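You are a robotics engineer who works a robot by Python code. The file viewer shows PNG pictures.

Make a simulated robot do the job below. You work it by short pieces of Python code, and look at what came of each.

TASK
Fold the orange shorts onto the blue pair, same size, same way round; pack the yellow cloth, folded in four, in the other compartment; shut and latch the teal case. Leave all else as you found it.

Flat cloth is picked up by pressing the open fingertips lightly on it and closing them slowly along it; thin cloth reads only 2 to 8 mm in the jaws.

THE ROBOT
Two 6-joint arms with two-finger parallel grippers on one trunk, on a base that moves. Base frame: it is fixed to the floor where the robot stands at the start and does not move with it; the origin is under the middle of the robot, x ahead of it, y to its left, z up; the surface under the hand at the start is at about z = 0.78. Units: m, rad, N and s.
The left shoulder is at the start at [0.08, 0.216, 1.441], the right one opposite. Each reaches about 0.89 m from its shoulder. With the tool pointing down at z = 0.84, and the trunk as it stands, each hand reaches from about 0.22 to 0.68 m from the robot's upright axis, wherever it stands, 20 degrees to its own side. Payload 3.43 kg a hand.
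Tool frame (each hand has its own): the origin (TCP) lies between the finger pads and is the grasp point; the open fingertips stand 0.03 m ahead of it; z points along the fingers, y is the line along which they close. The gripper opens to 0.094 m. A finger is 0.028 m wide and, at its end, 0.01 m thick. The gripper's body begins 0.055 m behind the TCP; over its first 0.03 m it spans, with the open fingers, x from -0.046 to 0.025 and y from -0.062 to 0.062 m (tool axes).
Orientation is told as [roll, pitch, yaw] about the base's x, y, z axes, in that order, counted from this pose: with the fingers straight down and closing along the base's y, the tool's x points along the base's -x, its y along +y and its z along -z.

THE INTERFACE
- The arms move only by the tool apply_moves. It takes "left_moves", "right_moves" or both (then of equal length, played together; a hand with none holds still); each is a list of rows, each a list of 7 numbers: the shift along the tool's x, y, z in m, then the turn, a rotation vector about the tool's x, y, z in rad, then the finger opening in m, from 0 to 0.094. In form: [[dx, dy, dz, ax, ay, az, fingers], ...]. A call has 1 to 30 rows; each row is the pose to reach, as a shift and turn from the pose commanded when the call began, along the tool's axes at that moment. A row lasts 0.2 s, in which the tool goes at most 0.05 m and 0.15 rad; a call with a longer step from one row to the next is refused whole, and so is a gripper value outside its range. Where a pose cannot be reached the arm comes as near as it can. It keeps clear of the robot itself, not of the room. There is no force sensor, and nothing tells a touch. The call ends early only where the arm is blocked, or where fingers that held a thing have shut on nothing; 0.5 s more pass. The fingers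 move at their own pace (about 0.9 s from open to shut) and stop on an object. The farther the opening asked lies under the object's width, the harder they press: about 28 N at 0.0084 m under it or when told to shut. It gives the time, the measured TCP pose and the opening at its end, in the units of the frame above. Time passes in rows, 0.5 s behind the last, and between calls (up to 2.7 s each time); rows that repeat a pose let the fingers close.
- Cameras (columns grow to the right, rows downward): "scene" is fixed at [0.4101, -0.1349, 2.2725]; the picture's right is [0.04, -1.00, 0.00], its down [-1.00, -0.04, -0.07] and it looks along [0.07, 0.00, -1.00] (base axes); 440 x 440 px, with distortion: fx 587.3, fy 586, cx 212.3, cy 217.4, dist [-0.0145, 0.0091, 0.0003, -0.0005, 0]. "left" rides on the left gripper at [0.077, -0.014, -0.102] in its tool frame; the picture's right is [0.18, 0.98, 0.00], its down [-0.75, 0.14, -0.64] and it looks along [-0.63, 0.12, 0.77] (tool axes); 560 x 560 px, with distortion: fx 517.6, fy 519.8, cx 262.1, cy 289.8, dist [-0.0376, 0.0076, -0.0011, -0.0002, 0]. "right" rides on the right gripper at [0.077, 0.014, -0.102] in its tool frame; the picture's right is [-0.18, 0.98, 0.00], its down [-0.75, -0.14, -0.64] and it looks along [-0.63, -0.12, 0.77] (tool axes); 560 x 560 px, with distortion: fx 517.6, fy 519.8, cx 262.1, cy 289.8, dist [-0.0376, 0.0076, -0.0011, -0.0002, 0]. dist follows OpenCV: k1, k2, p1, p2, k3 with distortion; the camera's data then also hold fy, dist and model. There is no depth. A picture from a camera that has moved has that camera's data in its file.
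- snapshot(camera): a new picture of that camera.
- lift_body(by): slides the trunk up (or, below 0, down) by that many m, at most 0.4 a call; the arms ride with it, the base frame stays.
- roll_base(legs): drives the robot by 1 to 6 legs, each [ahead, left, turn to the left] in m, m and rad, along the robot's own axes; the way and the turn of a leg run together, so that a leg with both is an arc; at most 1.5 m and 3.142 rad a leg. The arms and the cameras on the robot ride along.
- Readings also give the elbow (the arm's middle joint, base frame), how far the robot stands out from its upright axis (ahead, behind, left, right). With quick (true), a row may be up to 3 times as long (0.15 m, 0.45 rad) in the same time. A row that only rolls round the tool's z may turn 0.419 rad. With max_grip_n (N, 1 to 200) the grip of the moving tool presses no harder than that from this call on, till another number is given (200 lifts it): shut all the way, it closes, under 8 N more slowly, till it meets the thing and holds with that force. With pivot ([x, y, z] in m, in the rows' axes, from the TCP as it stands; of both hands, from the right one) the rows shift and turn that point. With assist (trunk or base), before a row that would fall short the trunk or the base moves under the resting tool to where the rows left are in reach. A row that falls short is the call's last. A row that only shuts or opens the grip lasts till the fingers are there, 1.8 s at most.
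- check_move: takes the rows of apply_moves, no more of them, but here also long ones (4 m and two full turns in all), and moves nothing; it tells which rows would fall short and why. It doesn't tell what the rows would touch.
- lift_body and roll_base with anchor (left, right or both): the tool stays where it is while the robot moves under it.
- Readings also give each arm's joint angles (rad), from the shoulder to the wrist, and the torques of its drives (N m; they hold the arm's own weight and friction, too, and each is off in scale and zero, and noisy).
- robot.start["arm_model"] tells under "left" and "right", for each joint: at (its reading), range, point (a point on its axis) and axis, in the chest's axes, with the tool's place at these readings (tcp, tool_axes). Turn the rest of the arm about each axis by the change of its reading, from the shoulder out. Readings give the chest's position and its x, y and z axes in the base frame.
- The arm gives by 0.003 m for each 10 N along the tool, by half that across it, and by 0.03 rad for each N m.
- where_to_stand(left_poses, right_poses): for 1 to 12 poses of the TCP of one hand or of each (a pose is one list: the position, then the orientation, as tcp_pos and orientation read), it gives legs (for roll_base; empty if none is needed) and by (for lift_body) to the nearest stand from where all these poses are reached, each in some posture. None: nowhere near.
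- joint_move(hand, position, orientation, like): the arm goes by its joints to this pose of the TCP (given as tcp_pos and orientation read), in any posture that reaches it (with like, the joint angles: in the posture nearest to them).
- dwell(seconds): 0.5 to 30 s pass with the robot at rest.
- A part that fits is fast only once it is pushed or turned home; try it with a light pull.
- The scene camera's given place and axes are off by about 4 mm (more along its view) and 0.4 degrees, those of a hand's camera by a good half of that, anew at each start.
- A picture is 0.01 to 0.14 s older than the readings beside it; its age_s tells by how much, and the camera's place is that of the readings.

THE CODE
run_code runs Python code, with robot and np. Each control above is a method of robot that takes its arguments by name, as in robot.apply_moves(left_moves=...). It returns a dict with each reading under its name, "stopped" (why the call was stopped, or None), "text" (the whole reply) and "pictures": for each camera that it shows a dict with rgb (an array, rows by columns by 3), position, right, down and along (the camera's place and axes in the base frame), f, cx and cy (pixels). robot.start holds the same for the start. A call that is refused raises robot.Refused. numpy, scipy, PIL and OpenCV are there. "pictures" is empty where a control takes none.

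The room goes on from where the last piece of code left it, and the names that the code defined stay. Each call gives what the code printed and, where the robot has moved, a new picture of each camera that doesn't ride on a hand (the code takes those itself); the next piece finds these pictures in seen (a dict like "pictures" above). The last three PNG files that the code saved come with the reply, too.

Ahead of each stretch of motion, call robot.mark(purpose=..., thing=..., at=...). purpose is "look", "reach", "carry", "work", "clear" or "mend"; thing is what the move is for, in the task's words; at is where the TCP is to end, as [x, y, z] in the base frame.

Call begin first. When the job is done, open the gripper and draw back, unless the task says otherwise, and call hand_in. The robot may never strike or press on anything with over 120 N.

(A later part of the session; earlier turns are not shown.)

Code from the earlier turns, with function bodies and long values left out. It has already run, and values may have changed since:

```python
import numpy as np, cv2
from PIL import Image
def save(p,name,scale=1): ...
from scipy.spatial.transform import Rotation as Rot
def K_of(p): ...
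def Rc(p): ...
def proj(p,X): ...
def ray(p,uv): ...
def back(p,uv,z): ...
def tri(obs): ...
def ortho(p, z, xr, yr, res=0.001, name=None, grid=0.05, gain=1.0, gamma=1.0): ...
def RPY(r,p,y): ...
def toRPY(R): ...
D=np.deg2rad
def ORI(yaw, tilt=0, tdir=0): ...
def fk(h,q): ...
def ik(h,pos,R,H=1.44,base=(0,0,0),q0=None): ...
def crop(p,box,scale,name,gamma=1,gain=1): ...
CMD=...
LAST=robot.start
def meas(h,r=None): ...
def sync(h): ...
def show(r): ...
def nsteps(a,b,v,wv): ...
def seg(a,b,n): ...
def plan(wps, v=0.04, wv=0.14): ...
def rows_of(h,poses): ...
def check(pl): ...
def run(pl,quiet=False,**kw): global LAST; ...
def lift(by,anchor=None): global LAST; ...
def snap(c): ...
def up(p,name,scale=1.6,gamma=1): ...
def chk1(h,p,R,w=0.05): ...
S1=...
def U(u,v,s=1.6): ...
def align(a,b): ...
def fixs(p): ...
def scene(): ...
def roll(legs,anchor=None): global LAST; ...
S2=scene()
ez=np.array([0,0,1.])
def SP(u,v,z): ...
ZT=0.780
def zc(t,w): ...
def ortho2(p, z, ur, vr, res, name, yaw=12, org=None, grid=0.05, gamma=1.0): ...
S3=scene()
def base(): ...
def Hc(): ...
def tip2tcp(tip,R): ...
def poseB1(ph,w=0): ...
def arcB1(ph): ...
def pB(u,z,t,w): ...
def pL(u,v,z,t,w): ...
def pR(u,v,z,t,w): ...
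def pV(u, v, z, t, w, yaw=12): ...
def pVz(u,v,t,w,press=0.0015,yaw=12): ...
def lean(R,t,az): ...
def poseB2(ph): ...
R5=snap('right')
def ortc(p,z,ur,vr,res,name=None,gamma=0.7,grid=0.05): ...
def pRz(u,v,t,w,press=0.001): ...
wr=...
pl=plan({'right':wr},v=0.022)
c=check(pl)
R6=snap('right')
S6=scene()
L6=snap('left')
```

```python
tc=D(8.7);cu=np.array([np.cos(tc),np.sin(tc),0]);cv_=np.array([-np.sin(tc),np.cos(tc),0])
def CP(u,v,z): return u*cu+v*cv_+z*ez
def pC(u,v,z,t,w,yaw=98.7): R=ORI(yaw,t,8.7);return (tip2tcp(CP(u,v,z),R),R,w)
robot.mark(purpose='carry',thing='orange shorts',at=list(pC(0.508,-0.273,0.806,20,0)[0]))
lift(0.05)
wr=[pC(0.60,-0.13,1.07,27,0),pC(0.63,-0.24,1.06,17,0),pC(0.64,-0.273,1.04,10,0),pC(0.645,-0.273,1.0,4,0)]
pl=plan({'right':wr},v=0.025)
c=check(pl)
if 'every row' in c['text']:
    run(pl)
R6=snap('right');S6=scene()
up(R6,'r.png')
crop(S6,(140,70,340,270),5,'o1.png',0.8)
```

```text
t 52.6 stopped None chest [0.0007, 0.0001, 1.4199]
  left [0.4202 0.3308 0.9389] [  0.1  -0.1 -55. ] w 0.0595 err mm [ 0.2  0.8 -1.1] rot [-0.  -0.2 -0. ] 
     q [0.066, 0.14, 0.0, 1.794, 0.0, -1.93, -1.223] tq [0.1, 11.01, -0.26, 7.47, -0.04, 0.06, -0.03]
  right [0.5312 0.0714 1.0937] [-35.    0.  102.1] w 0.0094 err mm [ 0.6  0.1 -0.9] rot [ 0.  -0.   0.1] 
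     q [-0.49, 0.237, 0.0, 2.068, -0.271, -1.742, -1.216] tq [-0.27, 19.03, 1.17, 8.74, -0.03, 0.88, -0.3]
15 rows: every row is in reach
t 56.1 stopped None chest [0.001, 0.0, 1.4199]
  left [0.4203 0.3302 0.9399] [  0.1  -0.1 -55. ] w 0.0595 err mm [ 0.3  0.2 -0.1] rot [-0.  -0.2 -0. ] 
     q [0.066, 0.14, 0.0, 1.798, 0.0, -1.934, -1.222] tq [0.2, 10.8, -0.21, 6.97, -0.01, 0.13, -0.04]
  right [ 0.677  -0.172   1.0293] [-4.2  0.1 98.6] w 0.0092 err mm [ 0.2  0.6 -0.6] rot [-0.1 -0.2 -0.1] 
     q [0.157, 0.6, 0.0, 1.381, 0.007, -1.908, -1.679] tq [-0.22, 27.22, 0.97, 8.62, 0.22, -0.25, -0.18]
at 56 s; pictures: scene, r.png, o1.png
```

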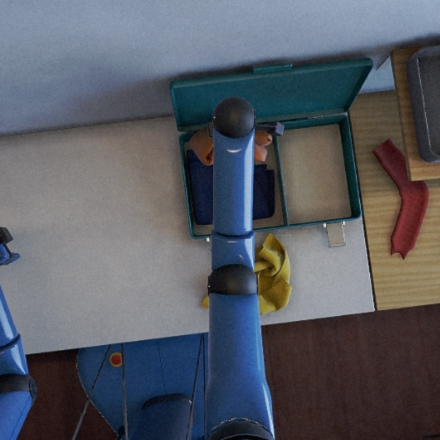

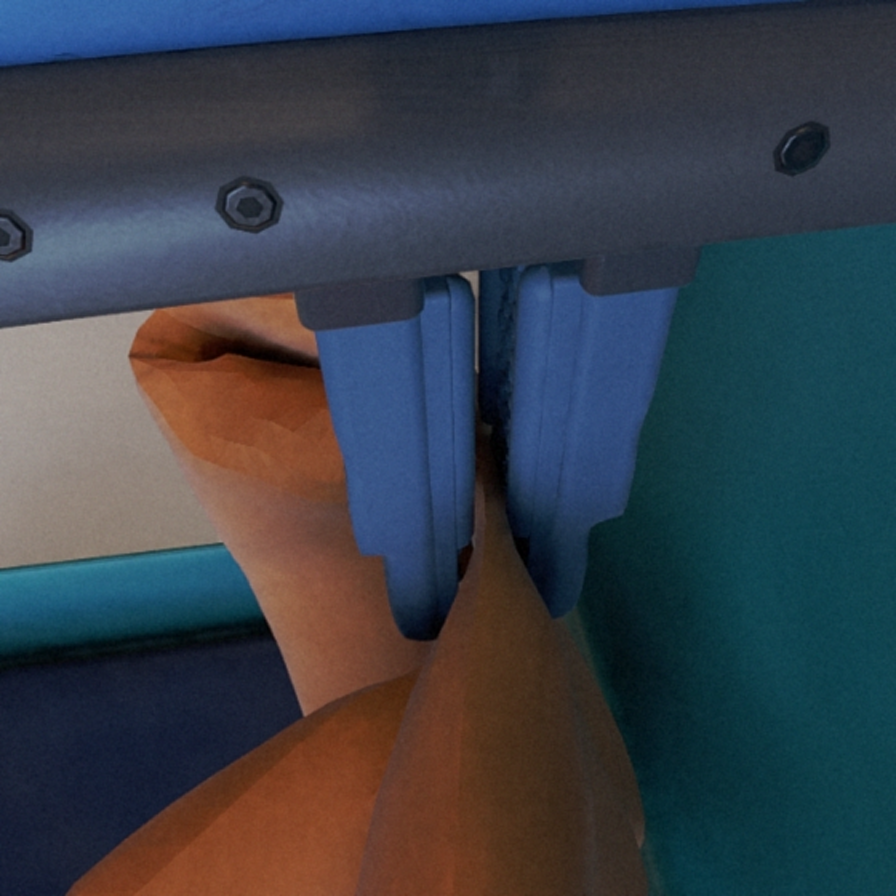

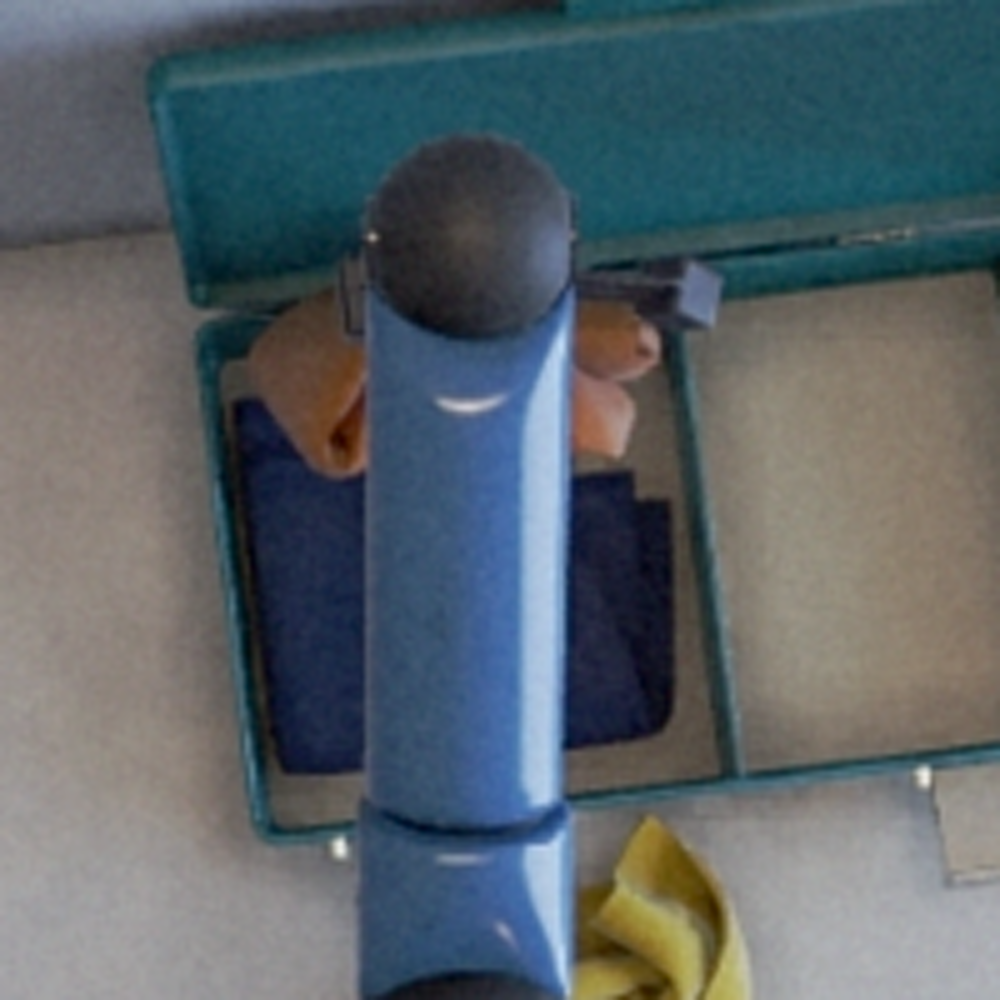

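```python
wr=[pC(0.643,-0.273,0.97,6,0),pC(0.625,-0.273,0.945,12,0),pC(0.595,-0.273,0.922,20,0),pC(0.565,-0.273,0.895,27,0),pC(0.54,-0.273,0.865,30,0)]
pl=plan({'right':wr},v=0.018)
c=check(pl)
if 'every row' in c['text']:
    run(pl)
R6=snap('right');S6=scene()
up(R6,'r.png')
ortc(S6,0.81,(0.38,0.74),(-0.48,-0.12),0.0004,'o1.png')
```

```text
13 rows: every row is in reach
t 62.0 stopped None chest [0.0003, -0.0001, 1.4199]
  left [0.4199 0.3302 0.9401] [  0.1  -0.1 -55. ] w 0.0595 err mm [-0.1  0.2  0.1] rot [-0.  -0.2 -0. ] 
     q [0.066, 0.14, 0.0, 1.798, 0.0, -1.934, -1.222] tq [0.2, 10.47, -0.25, 7.33, -0.02, 0.14, -0.05]
  right [ 0.5596 -0.1905  0.8904] [-30.    0.3  98.7] w 0.0091 err mm [-0.7 -0.1 -0.6] rot [-0.3 -0.1  0. ] 
     q [0.225, -0.052, 0.0, 1.777, 0.093, -1.21, -1.763] tq [-0.63, 13.2, 1.21, 9.29, 0.43, 0.73, -0.14]
at 62 s; pictures: scene, r.png, o1.png
```

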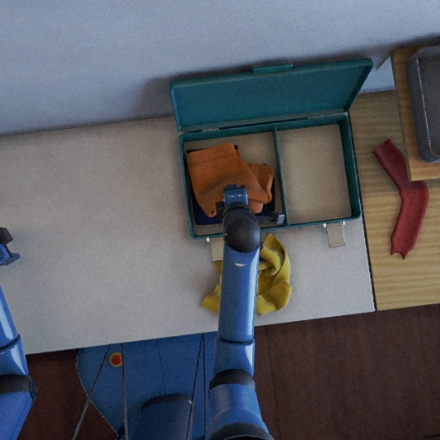

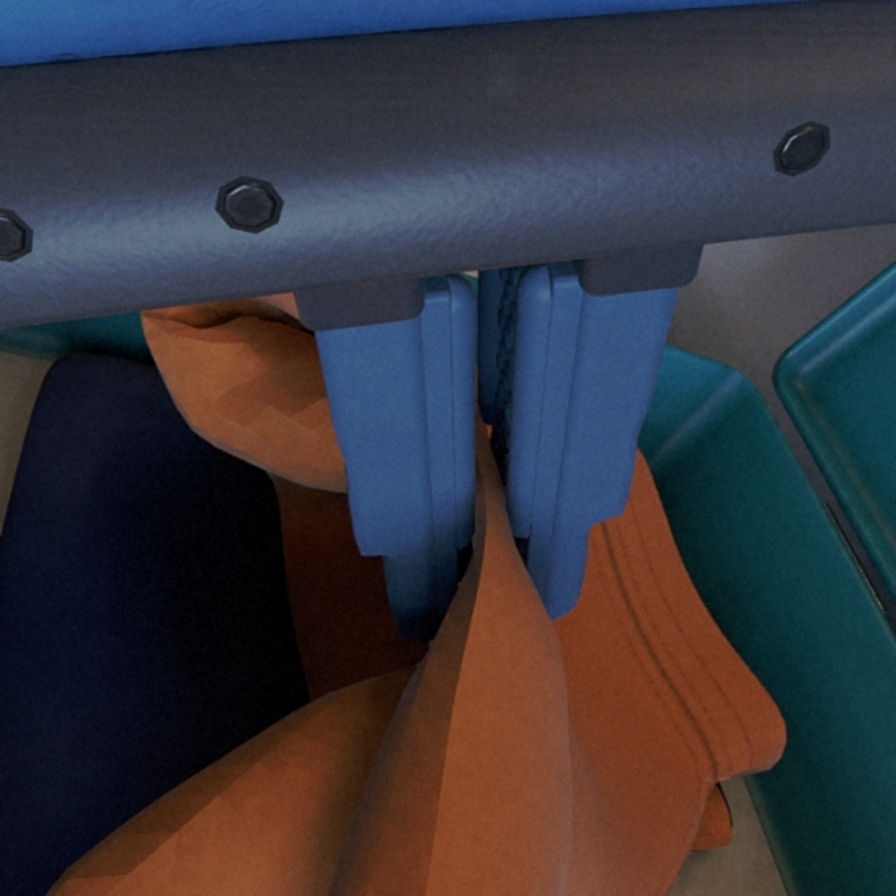

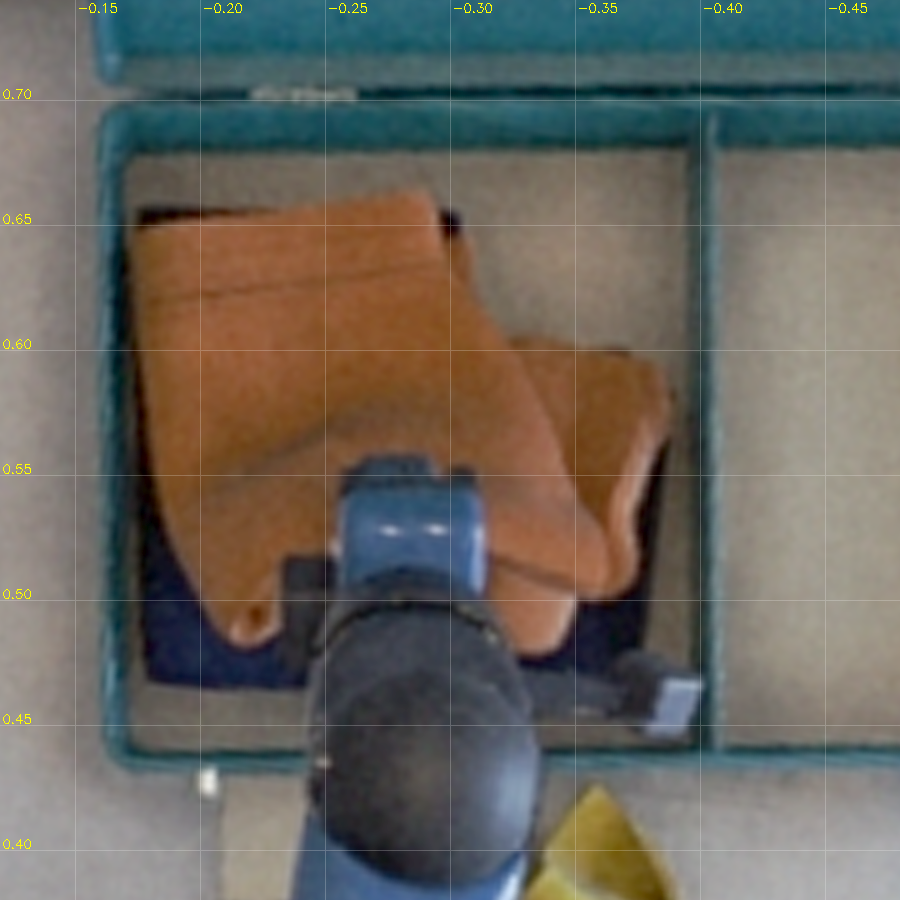

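```python
wr=[pC(0.52,-0.274,0.84,27,0),pC(0.509,-0.275,0.822,22,0),pC(0.506,-0.275,0.81,20,0)]
pl=plan({'right':wr},v=0.012)
c=check(pl)
if 'every row' in c['text']:
    run(pl)
R6=snap('right');S6=scene()
up(R6,'r.png',gamma=0.8)
ortc(S6,0.81,(0.38,0.74),(-0.48,-0.12),0.0004,'o1.png')
```

```text
6 rows: every row is in reach
t 63.6 stopped None chest [-0.0003, 0.0003, 1.4201]
  left [0.4196 0.3304 0.9403] [  0.2  -0.1 -55. ] w 0.0595 err mm [-0.4  0.4  0.3] rot [ 0.  -0.2 -0. ] 
     q [0.066, 0.14, 0.0, 1.798, 0.0, -1.934, -1.222] tq [0.2, 10.39, -0.3, 6.88, -0.02, 0.21, -0.03]
  right [ 0.5316 -0.1961  0.8404] [-20.4  -0.2  98.8] w 0.0091 err mm [-0.   0.7  2.2] rot [ 0.2 -0.4  0.1] 
     q [0.234, -0.042, 0.0, 1.653, 0.073, -1.262, -1.77] tq [0.34, 8.74, 1.32, 6.67, 0.29, -0.11, -0.23]
at 64 s; pictures: scene, r.png, o1.png
```

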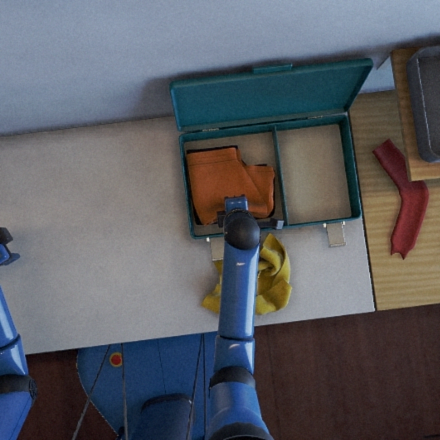

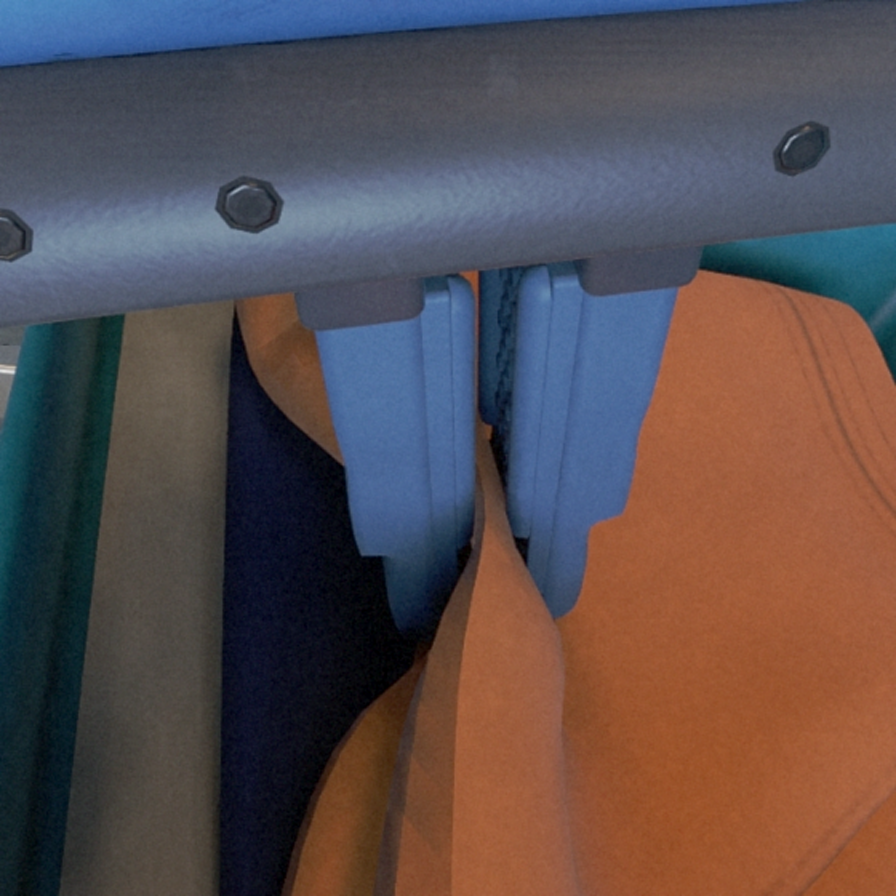

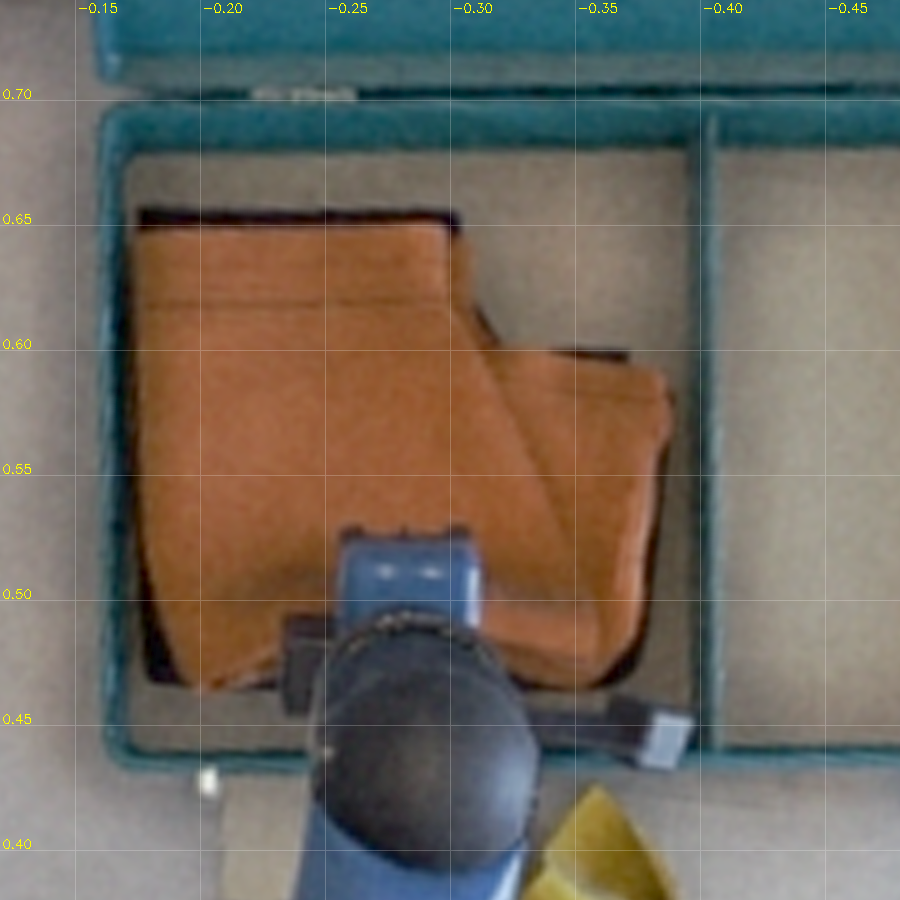

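```python
wr=[pC(0.504,-0.275,0.815,17,0.018),pC(0.499,-0.275,0.818,12,0.03),pC(0.494,-0.275,0.821,7,0.042),pC(0.490,-0.275,0.823,3,0.052),pC(0.490,-0.275,0.825,2,0.052)]
pl=plan({'right':wr},v=0.012)
c=check(pl)
if 'every row' in c['text']:
    robot.mark(purpose='clear',thing='orange shorts',at=list(pl['right'][-1][0]))
    run(pl)
R6=snap('right');S6=scene()
up(R6,'r.png',gamma=0.8)
ortc(S6,0.81,(0.38,0.74),(-0.48,-0.12),0.0004,'o1.png')
```

```text
5 rows: every row is in reach
t 65.0 stopped None chest [0.0003, -0.0, 1.4199]
  left [0.4199 0.3302 0.9401] [  0.1  -0.1 -55. ] w 0.0595 err mm [-0.1  0.2  0.1] rot [-0.  -0.2 -0. ] 
     q [0.066, 0.14, 0.0, 1.798, 0.0, -1.934, -1.222] tq [0.21, 10.63, -0.21, 7.06, -0.01, 0.13, -0.04]
  right [ 0.524  -0.1977  0.8547] [-2.   0.1 98.8] w 0.0525 err mm [-0.9  0.2 -0.3] rot [-0.1 -0.   0.1] 
     q [0.204, 0.11, 0.0, 1.566, 0.003, -1.639, -1.731] tq [0.09, 15.08, 1.0, 8.9, 0.35, -0.11, -0.25]
at 65 s; pictures: scene, r.png, o1.png
```

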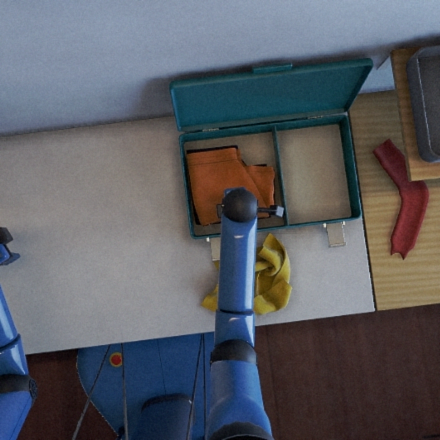

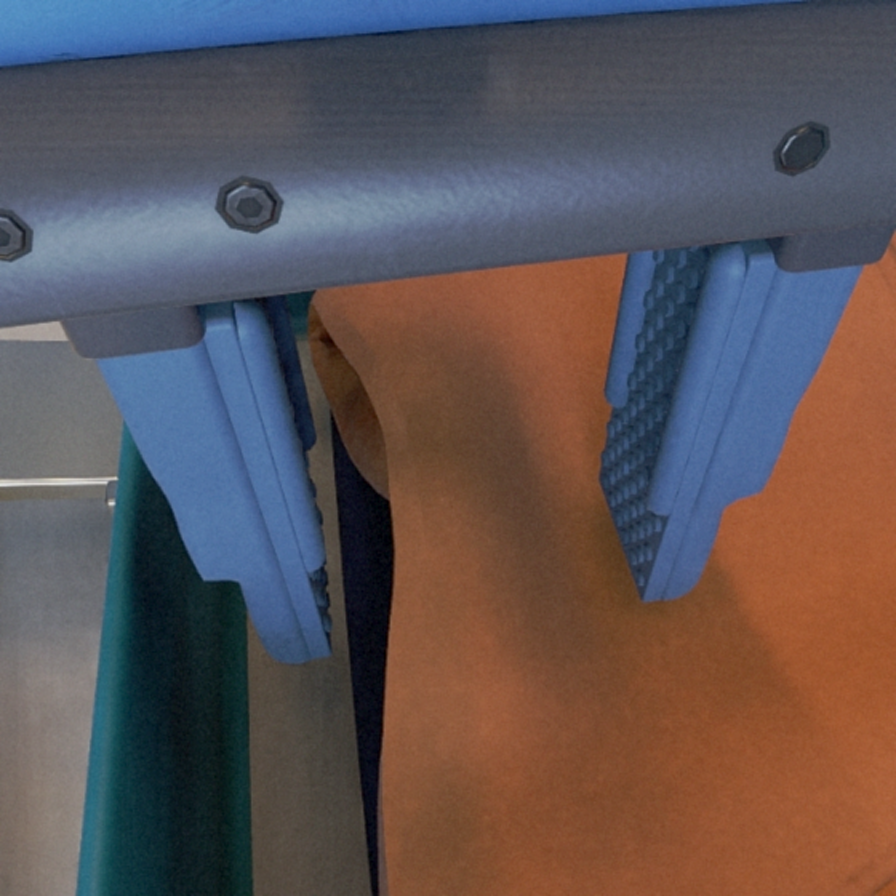

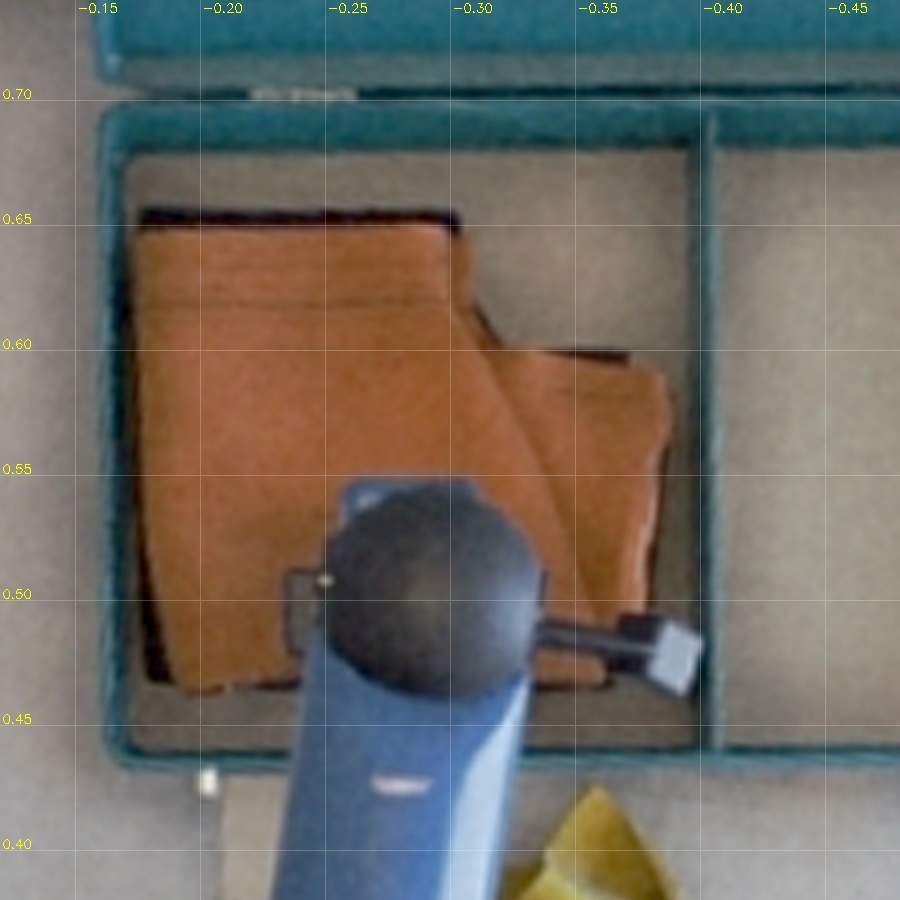

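```python
ims=[ortho(p,0.795,(0.2,0.52),(-0.42,-0.08),0.00033,None,grid=0,gamma=0.75).astype(float) for p in(fixs(S1),S2,S3)]
im=np.mean(ims,0).astype(np.uint8)
Image.fromarray(im).save('y1.png')
ortho(S2,0.795,(0.2,0.52),(-0.42,-0.08),0.00033,'y2.png',gamma=0.75)
ortho(R5,0.795,(0.2,0.52),(-0.42,-0.08),0.00033,'y3.png',gamma=0.75)
```

```text
at 65 s; pictures: y1.png, y2.png, y3.png
```

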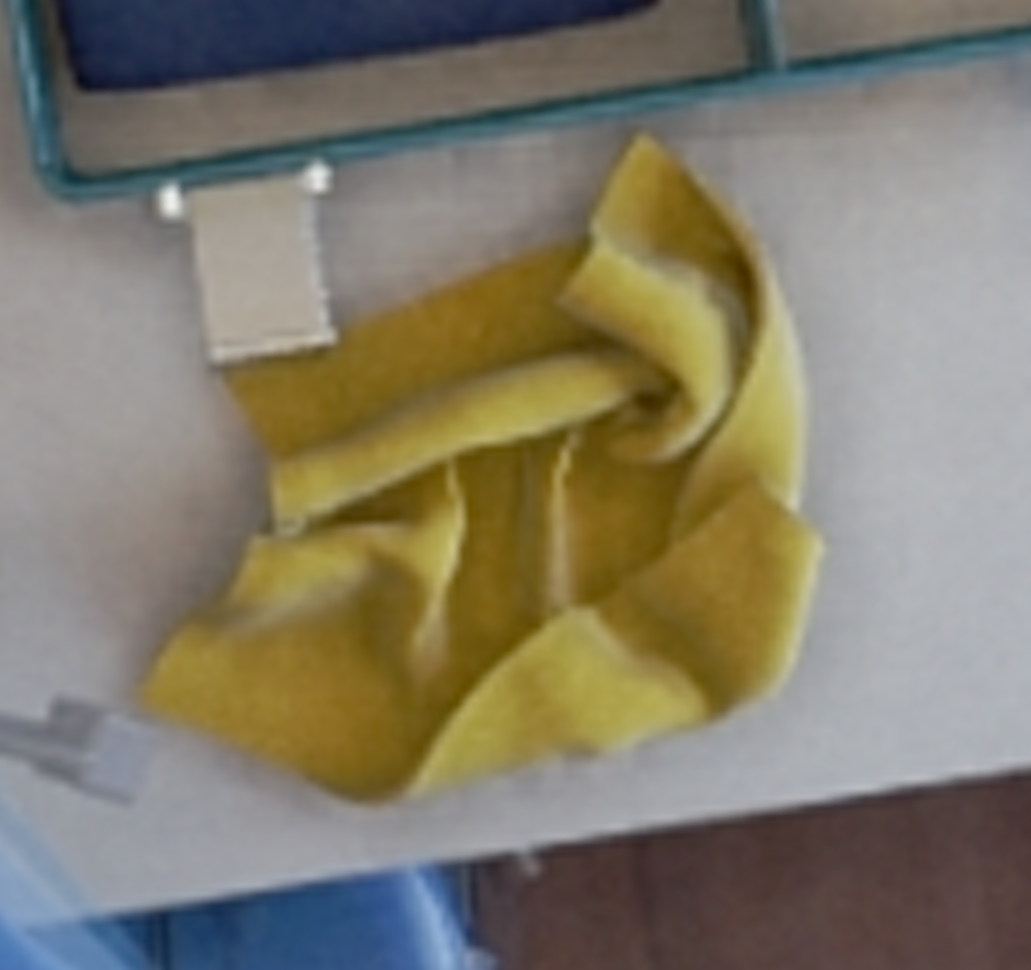

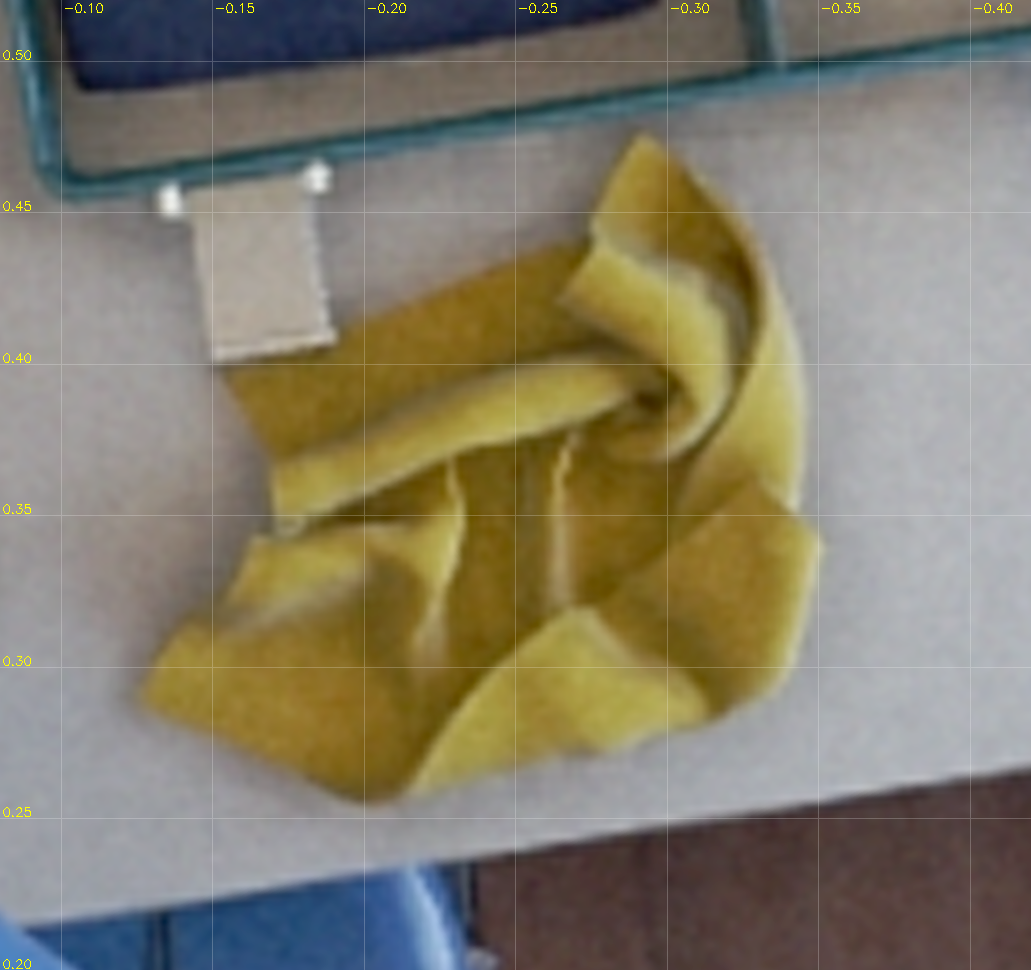

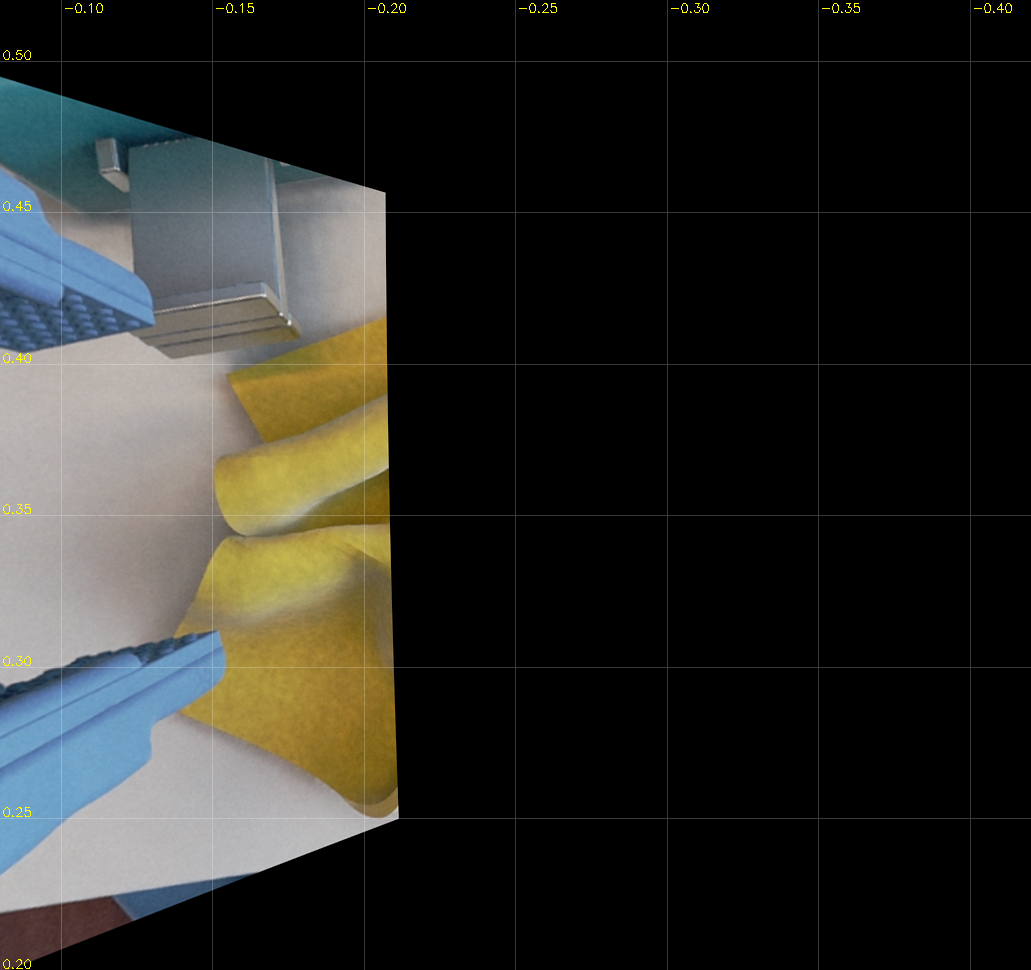

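```python
def pG(x,y,z,yaw,w,t=0,az=0): R=ORI(yaw,t,az);return (tip2tcp((x,y,z),R),R,w)
Dg=np.array([0.2975,-0.1465])
pl=plan({'right':[pC(0.488,-0.277,0.875,2,0.052),pC(0.45,-0.36,0.90,2,0.052),pC(0.41,-0.45,0.90,2,0.052),pC(0.41,-0.46,0.90,2,0.052)],
         'left':[((0.40,0.27,0.935),ORI(-52),0.055),((0.35,0.12,0.92),ORI(-45),0.05),((0.31,-0.04,0.89),ORI(-38),0.046),pG(Dg[0],Dg[1],0.825,-35,0.046)]})
c=check(pl)
for h in pl:
    q,e=ik(h,pl[h][-1][0],pl[h][-1][1],Hc(),base(),LAST[h+'_joint angles']);print(h,q.round(2),e)
```

```text
14 rows: left hand would fall short: row 12, 13, 14 (row 12: the arm would meet the robot's body; short by 0.025 m and 0.017 rad; no clear posture reaches the last pose from here; it does with the base -0.071 m ahead and -0.071 to the left; it does with the tool turned by [-0.436, 0.297, 0.0] rad about the base axes; with assist the robot looks for a place from which the rows are in reach)
right [ 0.72  0.14  0.    1.77  0.02 -1.88 -2.24] 6.348309008308178e-10
left [-1.16  0.28  0.    1.33  0.   -1.62  0.35] 1.0140895403572441e-11
at 65 s; pictures: scene
```

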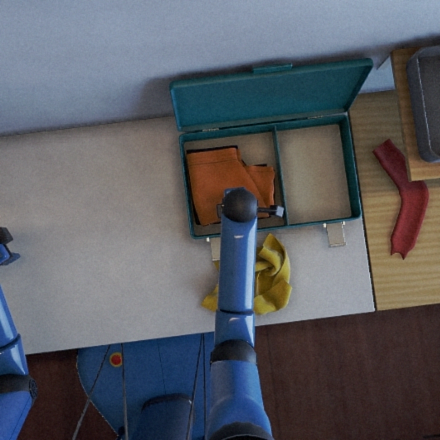

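```python
pl=plan({'right':[pC(0.488,-0.277,0.875,2,0.052),pC(0.45,-0.36,0.90,2,0.052),pC(0.39,-0.46,0.90,2,0.052)],
         'left':[((0.40,0.27,0.935),ORI(-52),0.055),((0.365,0.16,0.925),ORI(-46),0.05),((0.33,0.04,0.905),ORI(-40),0.046)]})
c=check(pl)
if 'every row' in c['text']:
    robot.mark(purpose='reach',thing='yellow cloth',at=[0.2975,-0.1465,0.81])
    run(pl)
R7=snap('right');S7=scene();L7=snap('left')
up(R7,'r.png',gamma=0.8);up(L7,'l.png')
ortc(S7,0.81,(0.38,0.74),(-0.48,-0.12),0.0004,'o1.png')
for z in(0.825,0.78):
    a=pG(Dg[0],Dg[1],z,-35,0.046);print(chk1('left',a[0],a[1]))
```

```text
9 rows: every row is in reach
t 67.3 stopped None chest [0.0003, 0.0003, 1.4199]
  left [0.3296 0.0406 0.9054] [  0.   -0.2 -40.3] w 0.0475 err mm [-0.4  0.6  0.4] rot [-0.1 -0.1 -0.3] 
     q [-0.764, -0.014, 0.0, 1.869, 0.0, -1.852, -0.136] tq [0.61, 7.52, -0.28, 7.71, 0.1, 0.23, -0.08]
  right [ 0.4534 -0.3952  0.9304] [-2.1  0.  98.8] w 0.0525 err mm [-0.7  0.7  0.4] rot [ 0.  -0.1  0.1] 
     q [0.75, 0.094, 0.0, 1.822, 0.024, -1.888, -2.271] tq [-0.61, 14.28, 0.94, 8.71, 0.25, -0.06, -0.12]
left hand would fall short: row 1 (row 1: the arm would meet the robot's body; short by 0.095 m and 0.035 rad; no clear posture reaches the last pose from here; it does with the base -0.1 m ahead and 0.0 to the left; it does with the tool turned by [-0.436, 0.
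left hand would fall short: row 1 (row 1: the arm would meet the robot's body; short by 0.102 m and 0.035 rad; no clear posture reaches the last pose from here; it does with the base -0.071 m ahead and -0.071 to the left; it does with the tool turned by [-0.43
at 67 s; pictures: scene, r.png, l.png, o1.png
```

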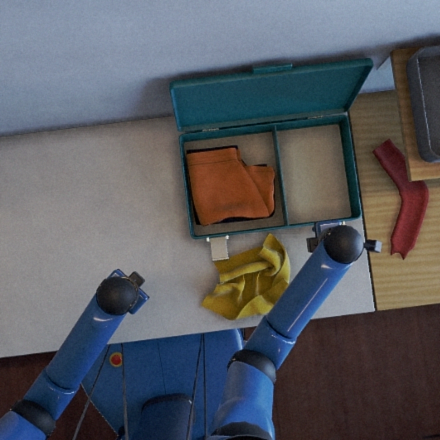

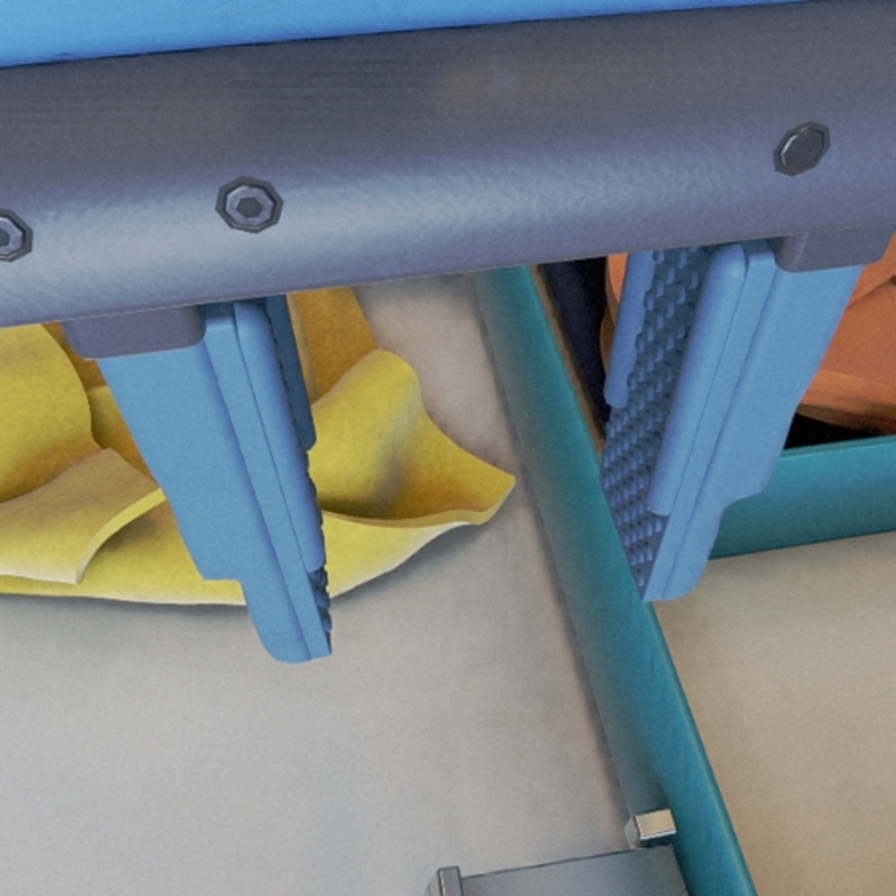

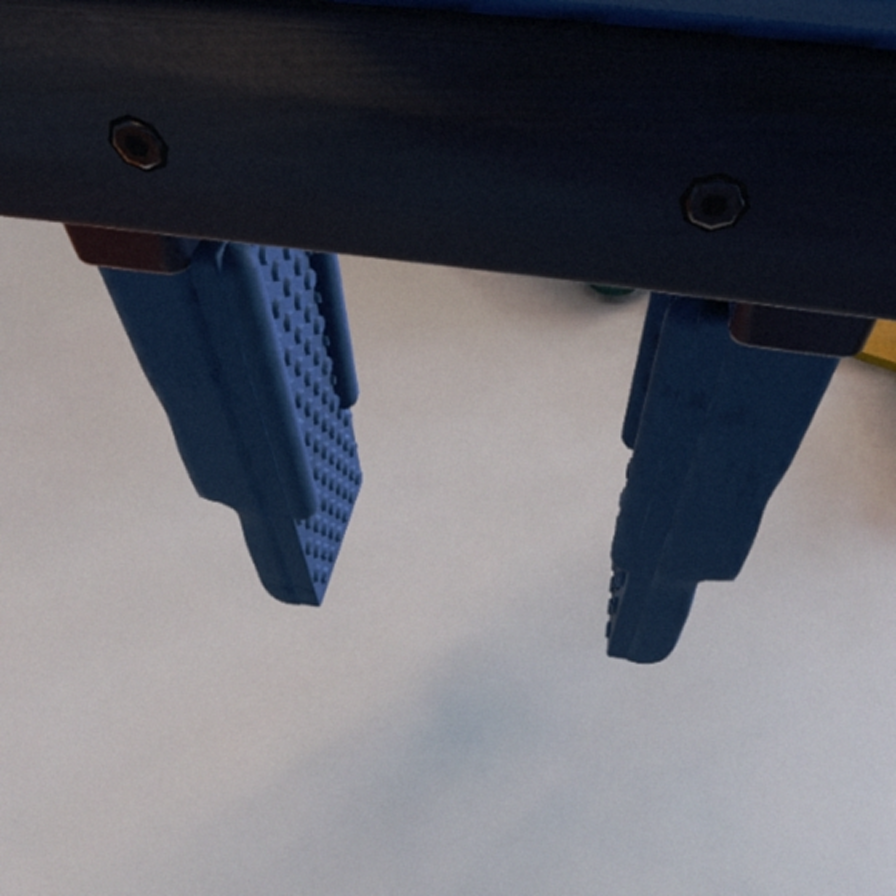

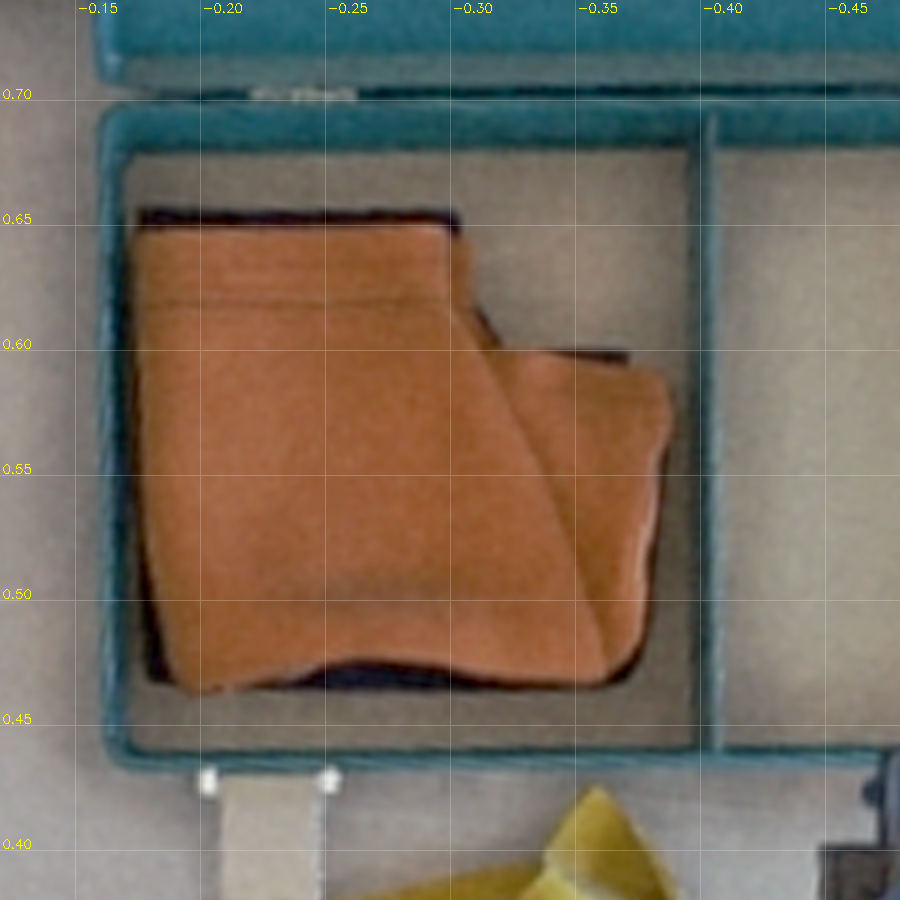

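```python
def P6(a): return [*map(float,a[0]),*map(float,toRPY(a[1]))]
a=pG(Dg[0],Dg[1],0.78,-35,0.046);b=pG(Dg[0],Dg[1],0.84,-35,0.046)
print(robot.where_to_stand(left_poses=[P6(a),P6(b)])['text'])
bx=base();print(bx,LAST['right_elbow'],LAST['left_elbow'])
# the same pose as it would be relative to the robot after a turn / shift of the base
def rel(a,dpsi,dx=0,dy=0):
    Rz=Rot.from_euler('z',-D(dpsi)).as_matrix()
    return (Rz@(a[0]-np.array([dx,dy,0])),Rz@a[1],a[2])
for dpsi,dx,dy in[(-10,0,0),(-15,0,0),(-20,0,0),(-25,0,0),(-30,0,0),(0,-0.06,0),(0,0,-0.1),(0,0.01,-0.15),(-10,-0.04,0),(0,-0.1,0)]:
    r_=rel(a,dpsi,dx,dy);print(dpsi,dx,dy,r_[0],chk1('left',r_[0],r_[1])[:130])
for yaw in(-125,-80,10,55):
    a2=pG(Dg[0],Dg[1],0.78,yaw,0.046);print(yaw,chk1('left',a2[0],a2[1])[:130])
a2=pG(Dg[0],Dg[1],0.78,145,0.046);print('right',chk1('right',a2[0],a2[1]))
```

```text
legs: [[0.0, -0.15, 0.0]]
by: 0.0
(0.0003, 0.0003, np.float64(0.19737594854592766)) [0.181, -0.233, 1.063] [0.063, 0.21, 1.057]
-10 0 0 [ 0.3184 -0.0926  0.81  ] left hand would fall short: row 1 (row 1: the arm would meet the robot's body; short by 0.035 m and 0.052 rad; no clear posture re
-15 0 0 [ 0.3253 -0.0645  0.81  ] every row is in reach
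-20 0 0 [ 0.3297 -0.0359  0.81  ] every row is in reach
-25 0 0 [ 0.3315 -0.007   0.81  ] every row is in reach
-30 0 0 [0.3309 0.0219 0.81  ] every row is in reach
0 -0.06 0 [ 0.3575 -0.1465  0.81  ] left hand would fall short: row 1 (row 1: the arm would meet the robot's body; short by 0.059 m and 0.017 rad; no clear posture re
0 0 -0.1 [ 0.2975 -0.0465  0.81  ] left hand would fall short: row 1 (row 1: the arm would meet the robot's body; short by 0.007 m and 0.0 rad; no clear posture reac
0 0.01 -0.15 [0.2875 0.0035 0.81  ] every row is in reach
-10 -0.04 0 [ 0.3578 -0.0857  0.81  ] every row is in reach
0 -0.1 0 [ 0.3975 -0.1465  0.81  ] left hand would fall short: row 1 (row 1: the arm would meet the robot's body; short by 0.007 m and 0.0 rad; no clear posture reac
-125 left hand would fall short: row 1 (row 1: the arm would meet the robot's body; short by 0.102 m and 0.716 rad; no clear posture re
-80 left hand would fall short: row 1 (row 1: the arm would meet the robot's body; short by 0.102 m and 0.332 rad; no clear posture re
10 left hand would fall short: row 1 (row 1: the arm would meet the robot's body; short by 0.103 m and 0.436 rad; no clear posture re
55 left hand would fall short: row 1 (row 1: the arm would meet the robot's body; short by 0.103 m and 0.803 rad; no clear posture re
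right every row is in reach
at 67 s; pictures: scene
```

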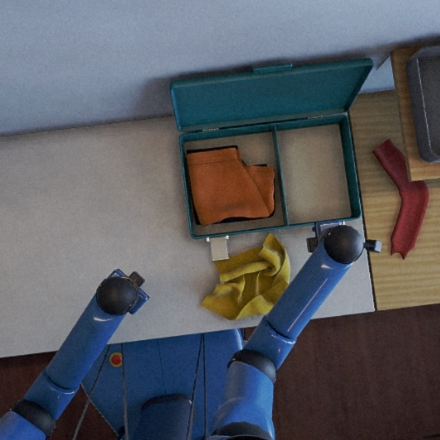

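```python
a=pG(Dg[0],Dg[1],0.78,-35,0.046)
for p,yaw in[((0.40,-0.55,0.93),85),((0.33,-0.60,0.93),70),((0.28,-0.62,0.93),60),((0.45,-0.62,0.93),80),((0.22,-0.55,0.93),50),((0.22,-0.45,0.93),60)]:
    r=robot.check_move(left_moves=rows_of('left',[list(CMD['left']),list(a)]),right_moves=rows_of('right',[[np.array(p),ORI(yaw),0.05]]*2))
    q,e=ik('right',p,ORI(yaw),Hc(),base(),LAST['right_joint angles'])
    print(p,q.round(2),r['text'][:150])
```

```text
(0.4, -0.55, 0.93) [ 1.1   0.28  0.    1.57 -0.   -1.85 -2.39] left hand would fall short: row 2 (row 2: the arm would meet the robot's body; short by 0.102 m and 0.035 rad; no clear posture reaches the last pose 
(0.33, -0.6, 0.93) [ 1.29  0.29  0.    1.56 -0.   -1.85 -2.32] left hand would fall short: row 2 (row 2: the arm would meet the robot's body; short by 0.102 m and 0.035 rad; no clear posture reaches the last pose 
(0.28, -0.62, 0.93) [ 1.41  0.29  0.    1.56 -0.   -1.85 -2.26] left hand would fall short: row 2 (row 2: the arm would meet the robot's body; short by 0.102 m and 0.035 rad; no clear posture reaches the last pose 
(0.45, -0.62, 0.93) [ 1.11  0.54  0.    1.17 -0.   -1.71 -2.31] left hand would fall short: row 2 (row 2: the arm would meet the robot's body; short by 0.102 m and 0.035 rad; no clear posture reaches the last pose 
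(0.22, -0.55, 0.93) [ 1.5   0.06  0.    1.87 -0.   -1.92 -2.17] left hand would fall short: row 2 (row 2: the arm would meet the robot's body; short by 0.102 m and 0.035 rad; no clear posture reaches the last pose 
(0.22, -0.45, 0.93) [ 1.4  -0.2   0.    2.13 -0.   -1.93 -2.25] left hand would fall short: row 2 (row 2: the arm would meet the robot's body; short by 0.102 m and 0.035 rad; no clear posture reaches the last pose
at 67 s; pictures: scene
```

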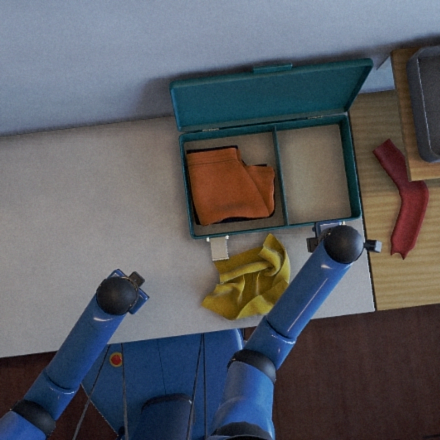

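```python
robot.mark(purpose='reach',thing='yellow cloth',at=[0.2975,-0.1465,0.81])
roll([[0,0,D(-19)]])
pl=plan({'left':[pG(Dg[0],Dg[1],0.83,-35,0.046)]},v=0.03)
c=check(pl)
if 'every row' in c['text']:
    run(pl)
S8=scene();L8=snap('left')
up(L8,'l.png')
ortho(L8,0.783,(0.22,0.42),(-0.30,-0.06),0.00025,'o1.png',gamma=0.8,grid=0.02)
```

```text
[-0.0004, 0.0023, -0.143]
t 68.6 stopped None chest [-0.0006, -0.0012, 1.4199]
  left [ 0.3236 -0.0734  0.9056] [  0.1  -0.2 -60. ] w 0.0475 err mm [0. 0. 0.] rot [0. 0. 0.] 
     q [-0.764, -0.014, 0.0, 1.869, 0.0, -1.852, -0.138] tq [0.29, 7.54, -0.3, 7.31, -0.01, 0.15, -0.05]
  right [ 0.2937 -0.5258  0.9295] [-2.2 -0.1 79.1] w 0.0525 err mm [0. 0. 0.] rot [0. 0. 0.] 
     q [0.75, 0.094, 0.0, 1.82, 0.026, -1.885, -2.269] tq [-0.98, 15.19, 1.16, 8.49, 0.34, -0.02, -0.18]
4 rows: every row is in reach
t 70.0 stopped None chest [0.0002, -0.0007, 1.4199]
  left [ 0.2981 -0.1461  0.86  ] [  0.    0.4 -34.9] w 0.0475 err mm [0.6 0.4 0. ] rot [0.2 0.3 0.1] 
     q [-0.93, 0.11, 0.0, 1.581, 0.003, -1.696, 0.464] tq [0.73, 9.67, -0.28, 7.68, 0.11, 0.22, -0.09]
  right [ 0.2949 -0.525   0.9295] [-2.1  0.  79.2] w 0.0525 err mm [1.2 0.8 0. ] rot [-0.1  0.1  0.1] 
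     q [0.75, 0.094, 0.0, 1.82, 0.024, -1.885, -2.269] tq [-0.13, 15.46, 0.99, 8.03, 0.4, -0.11, -0.22]
at 70 s; pictures: scene, l.png, o1.png
```

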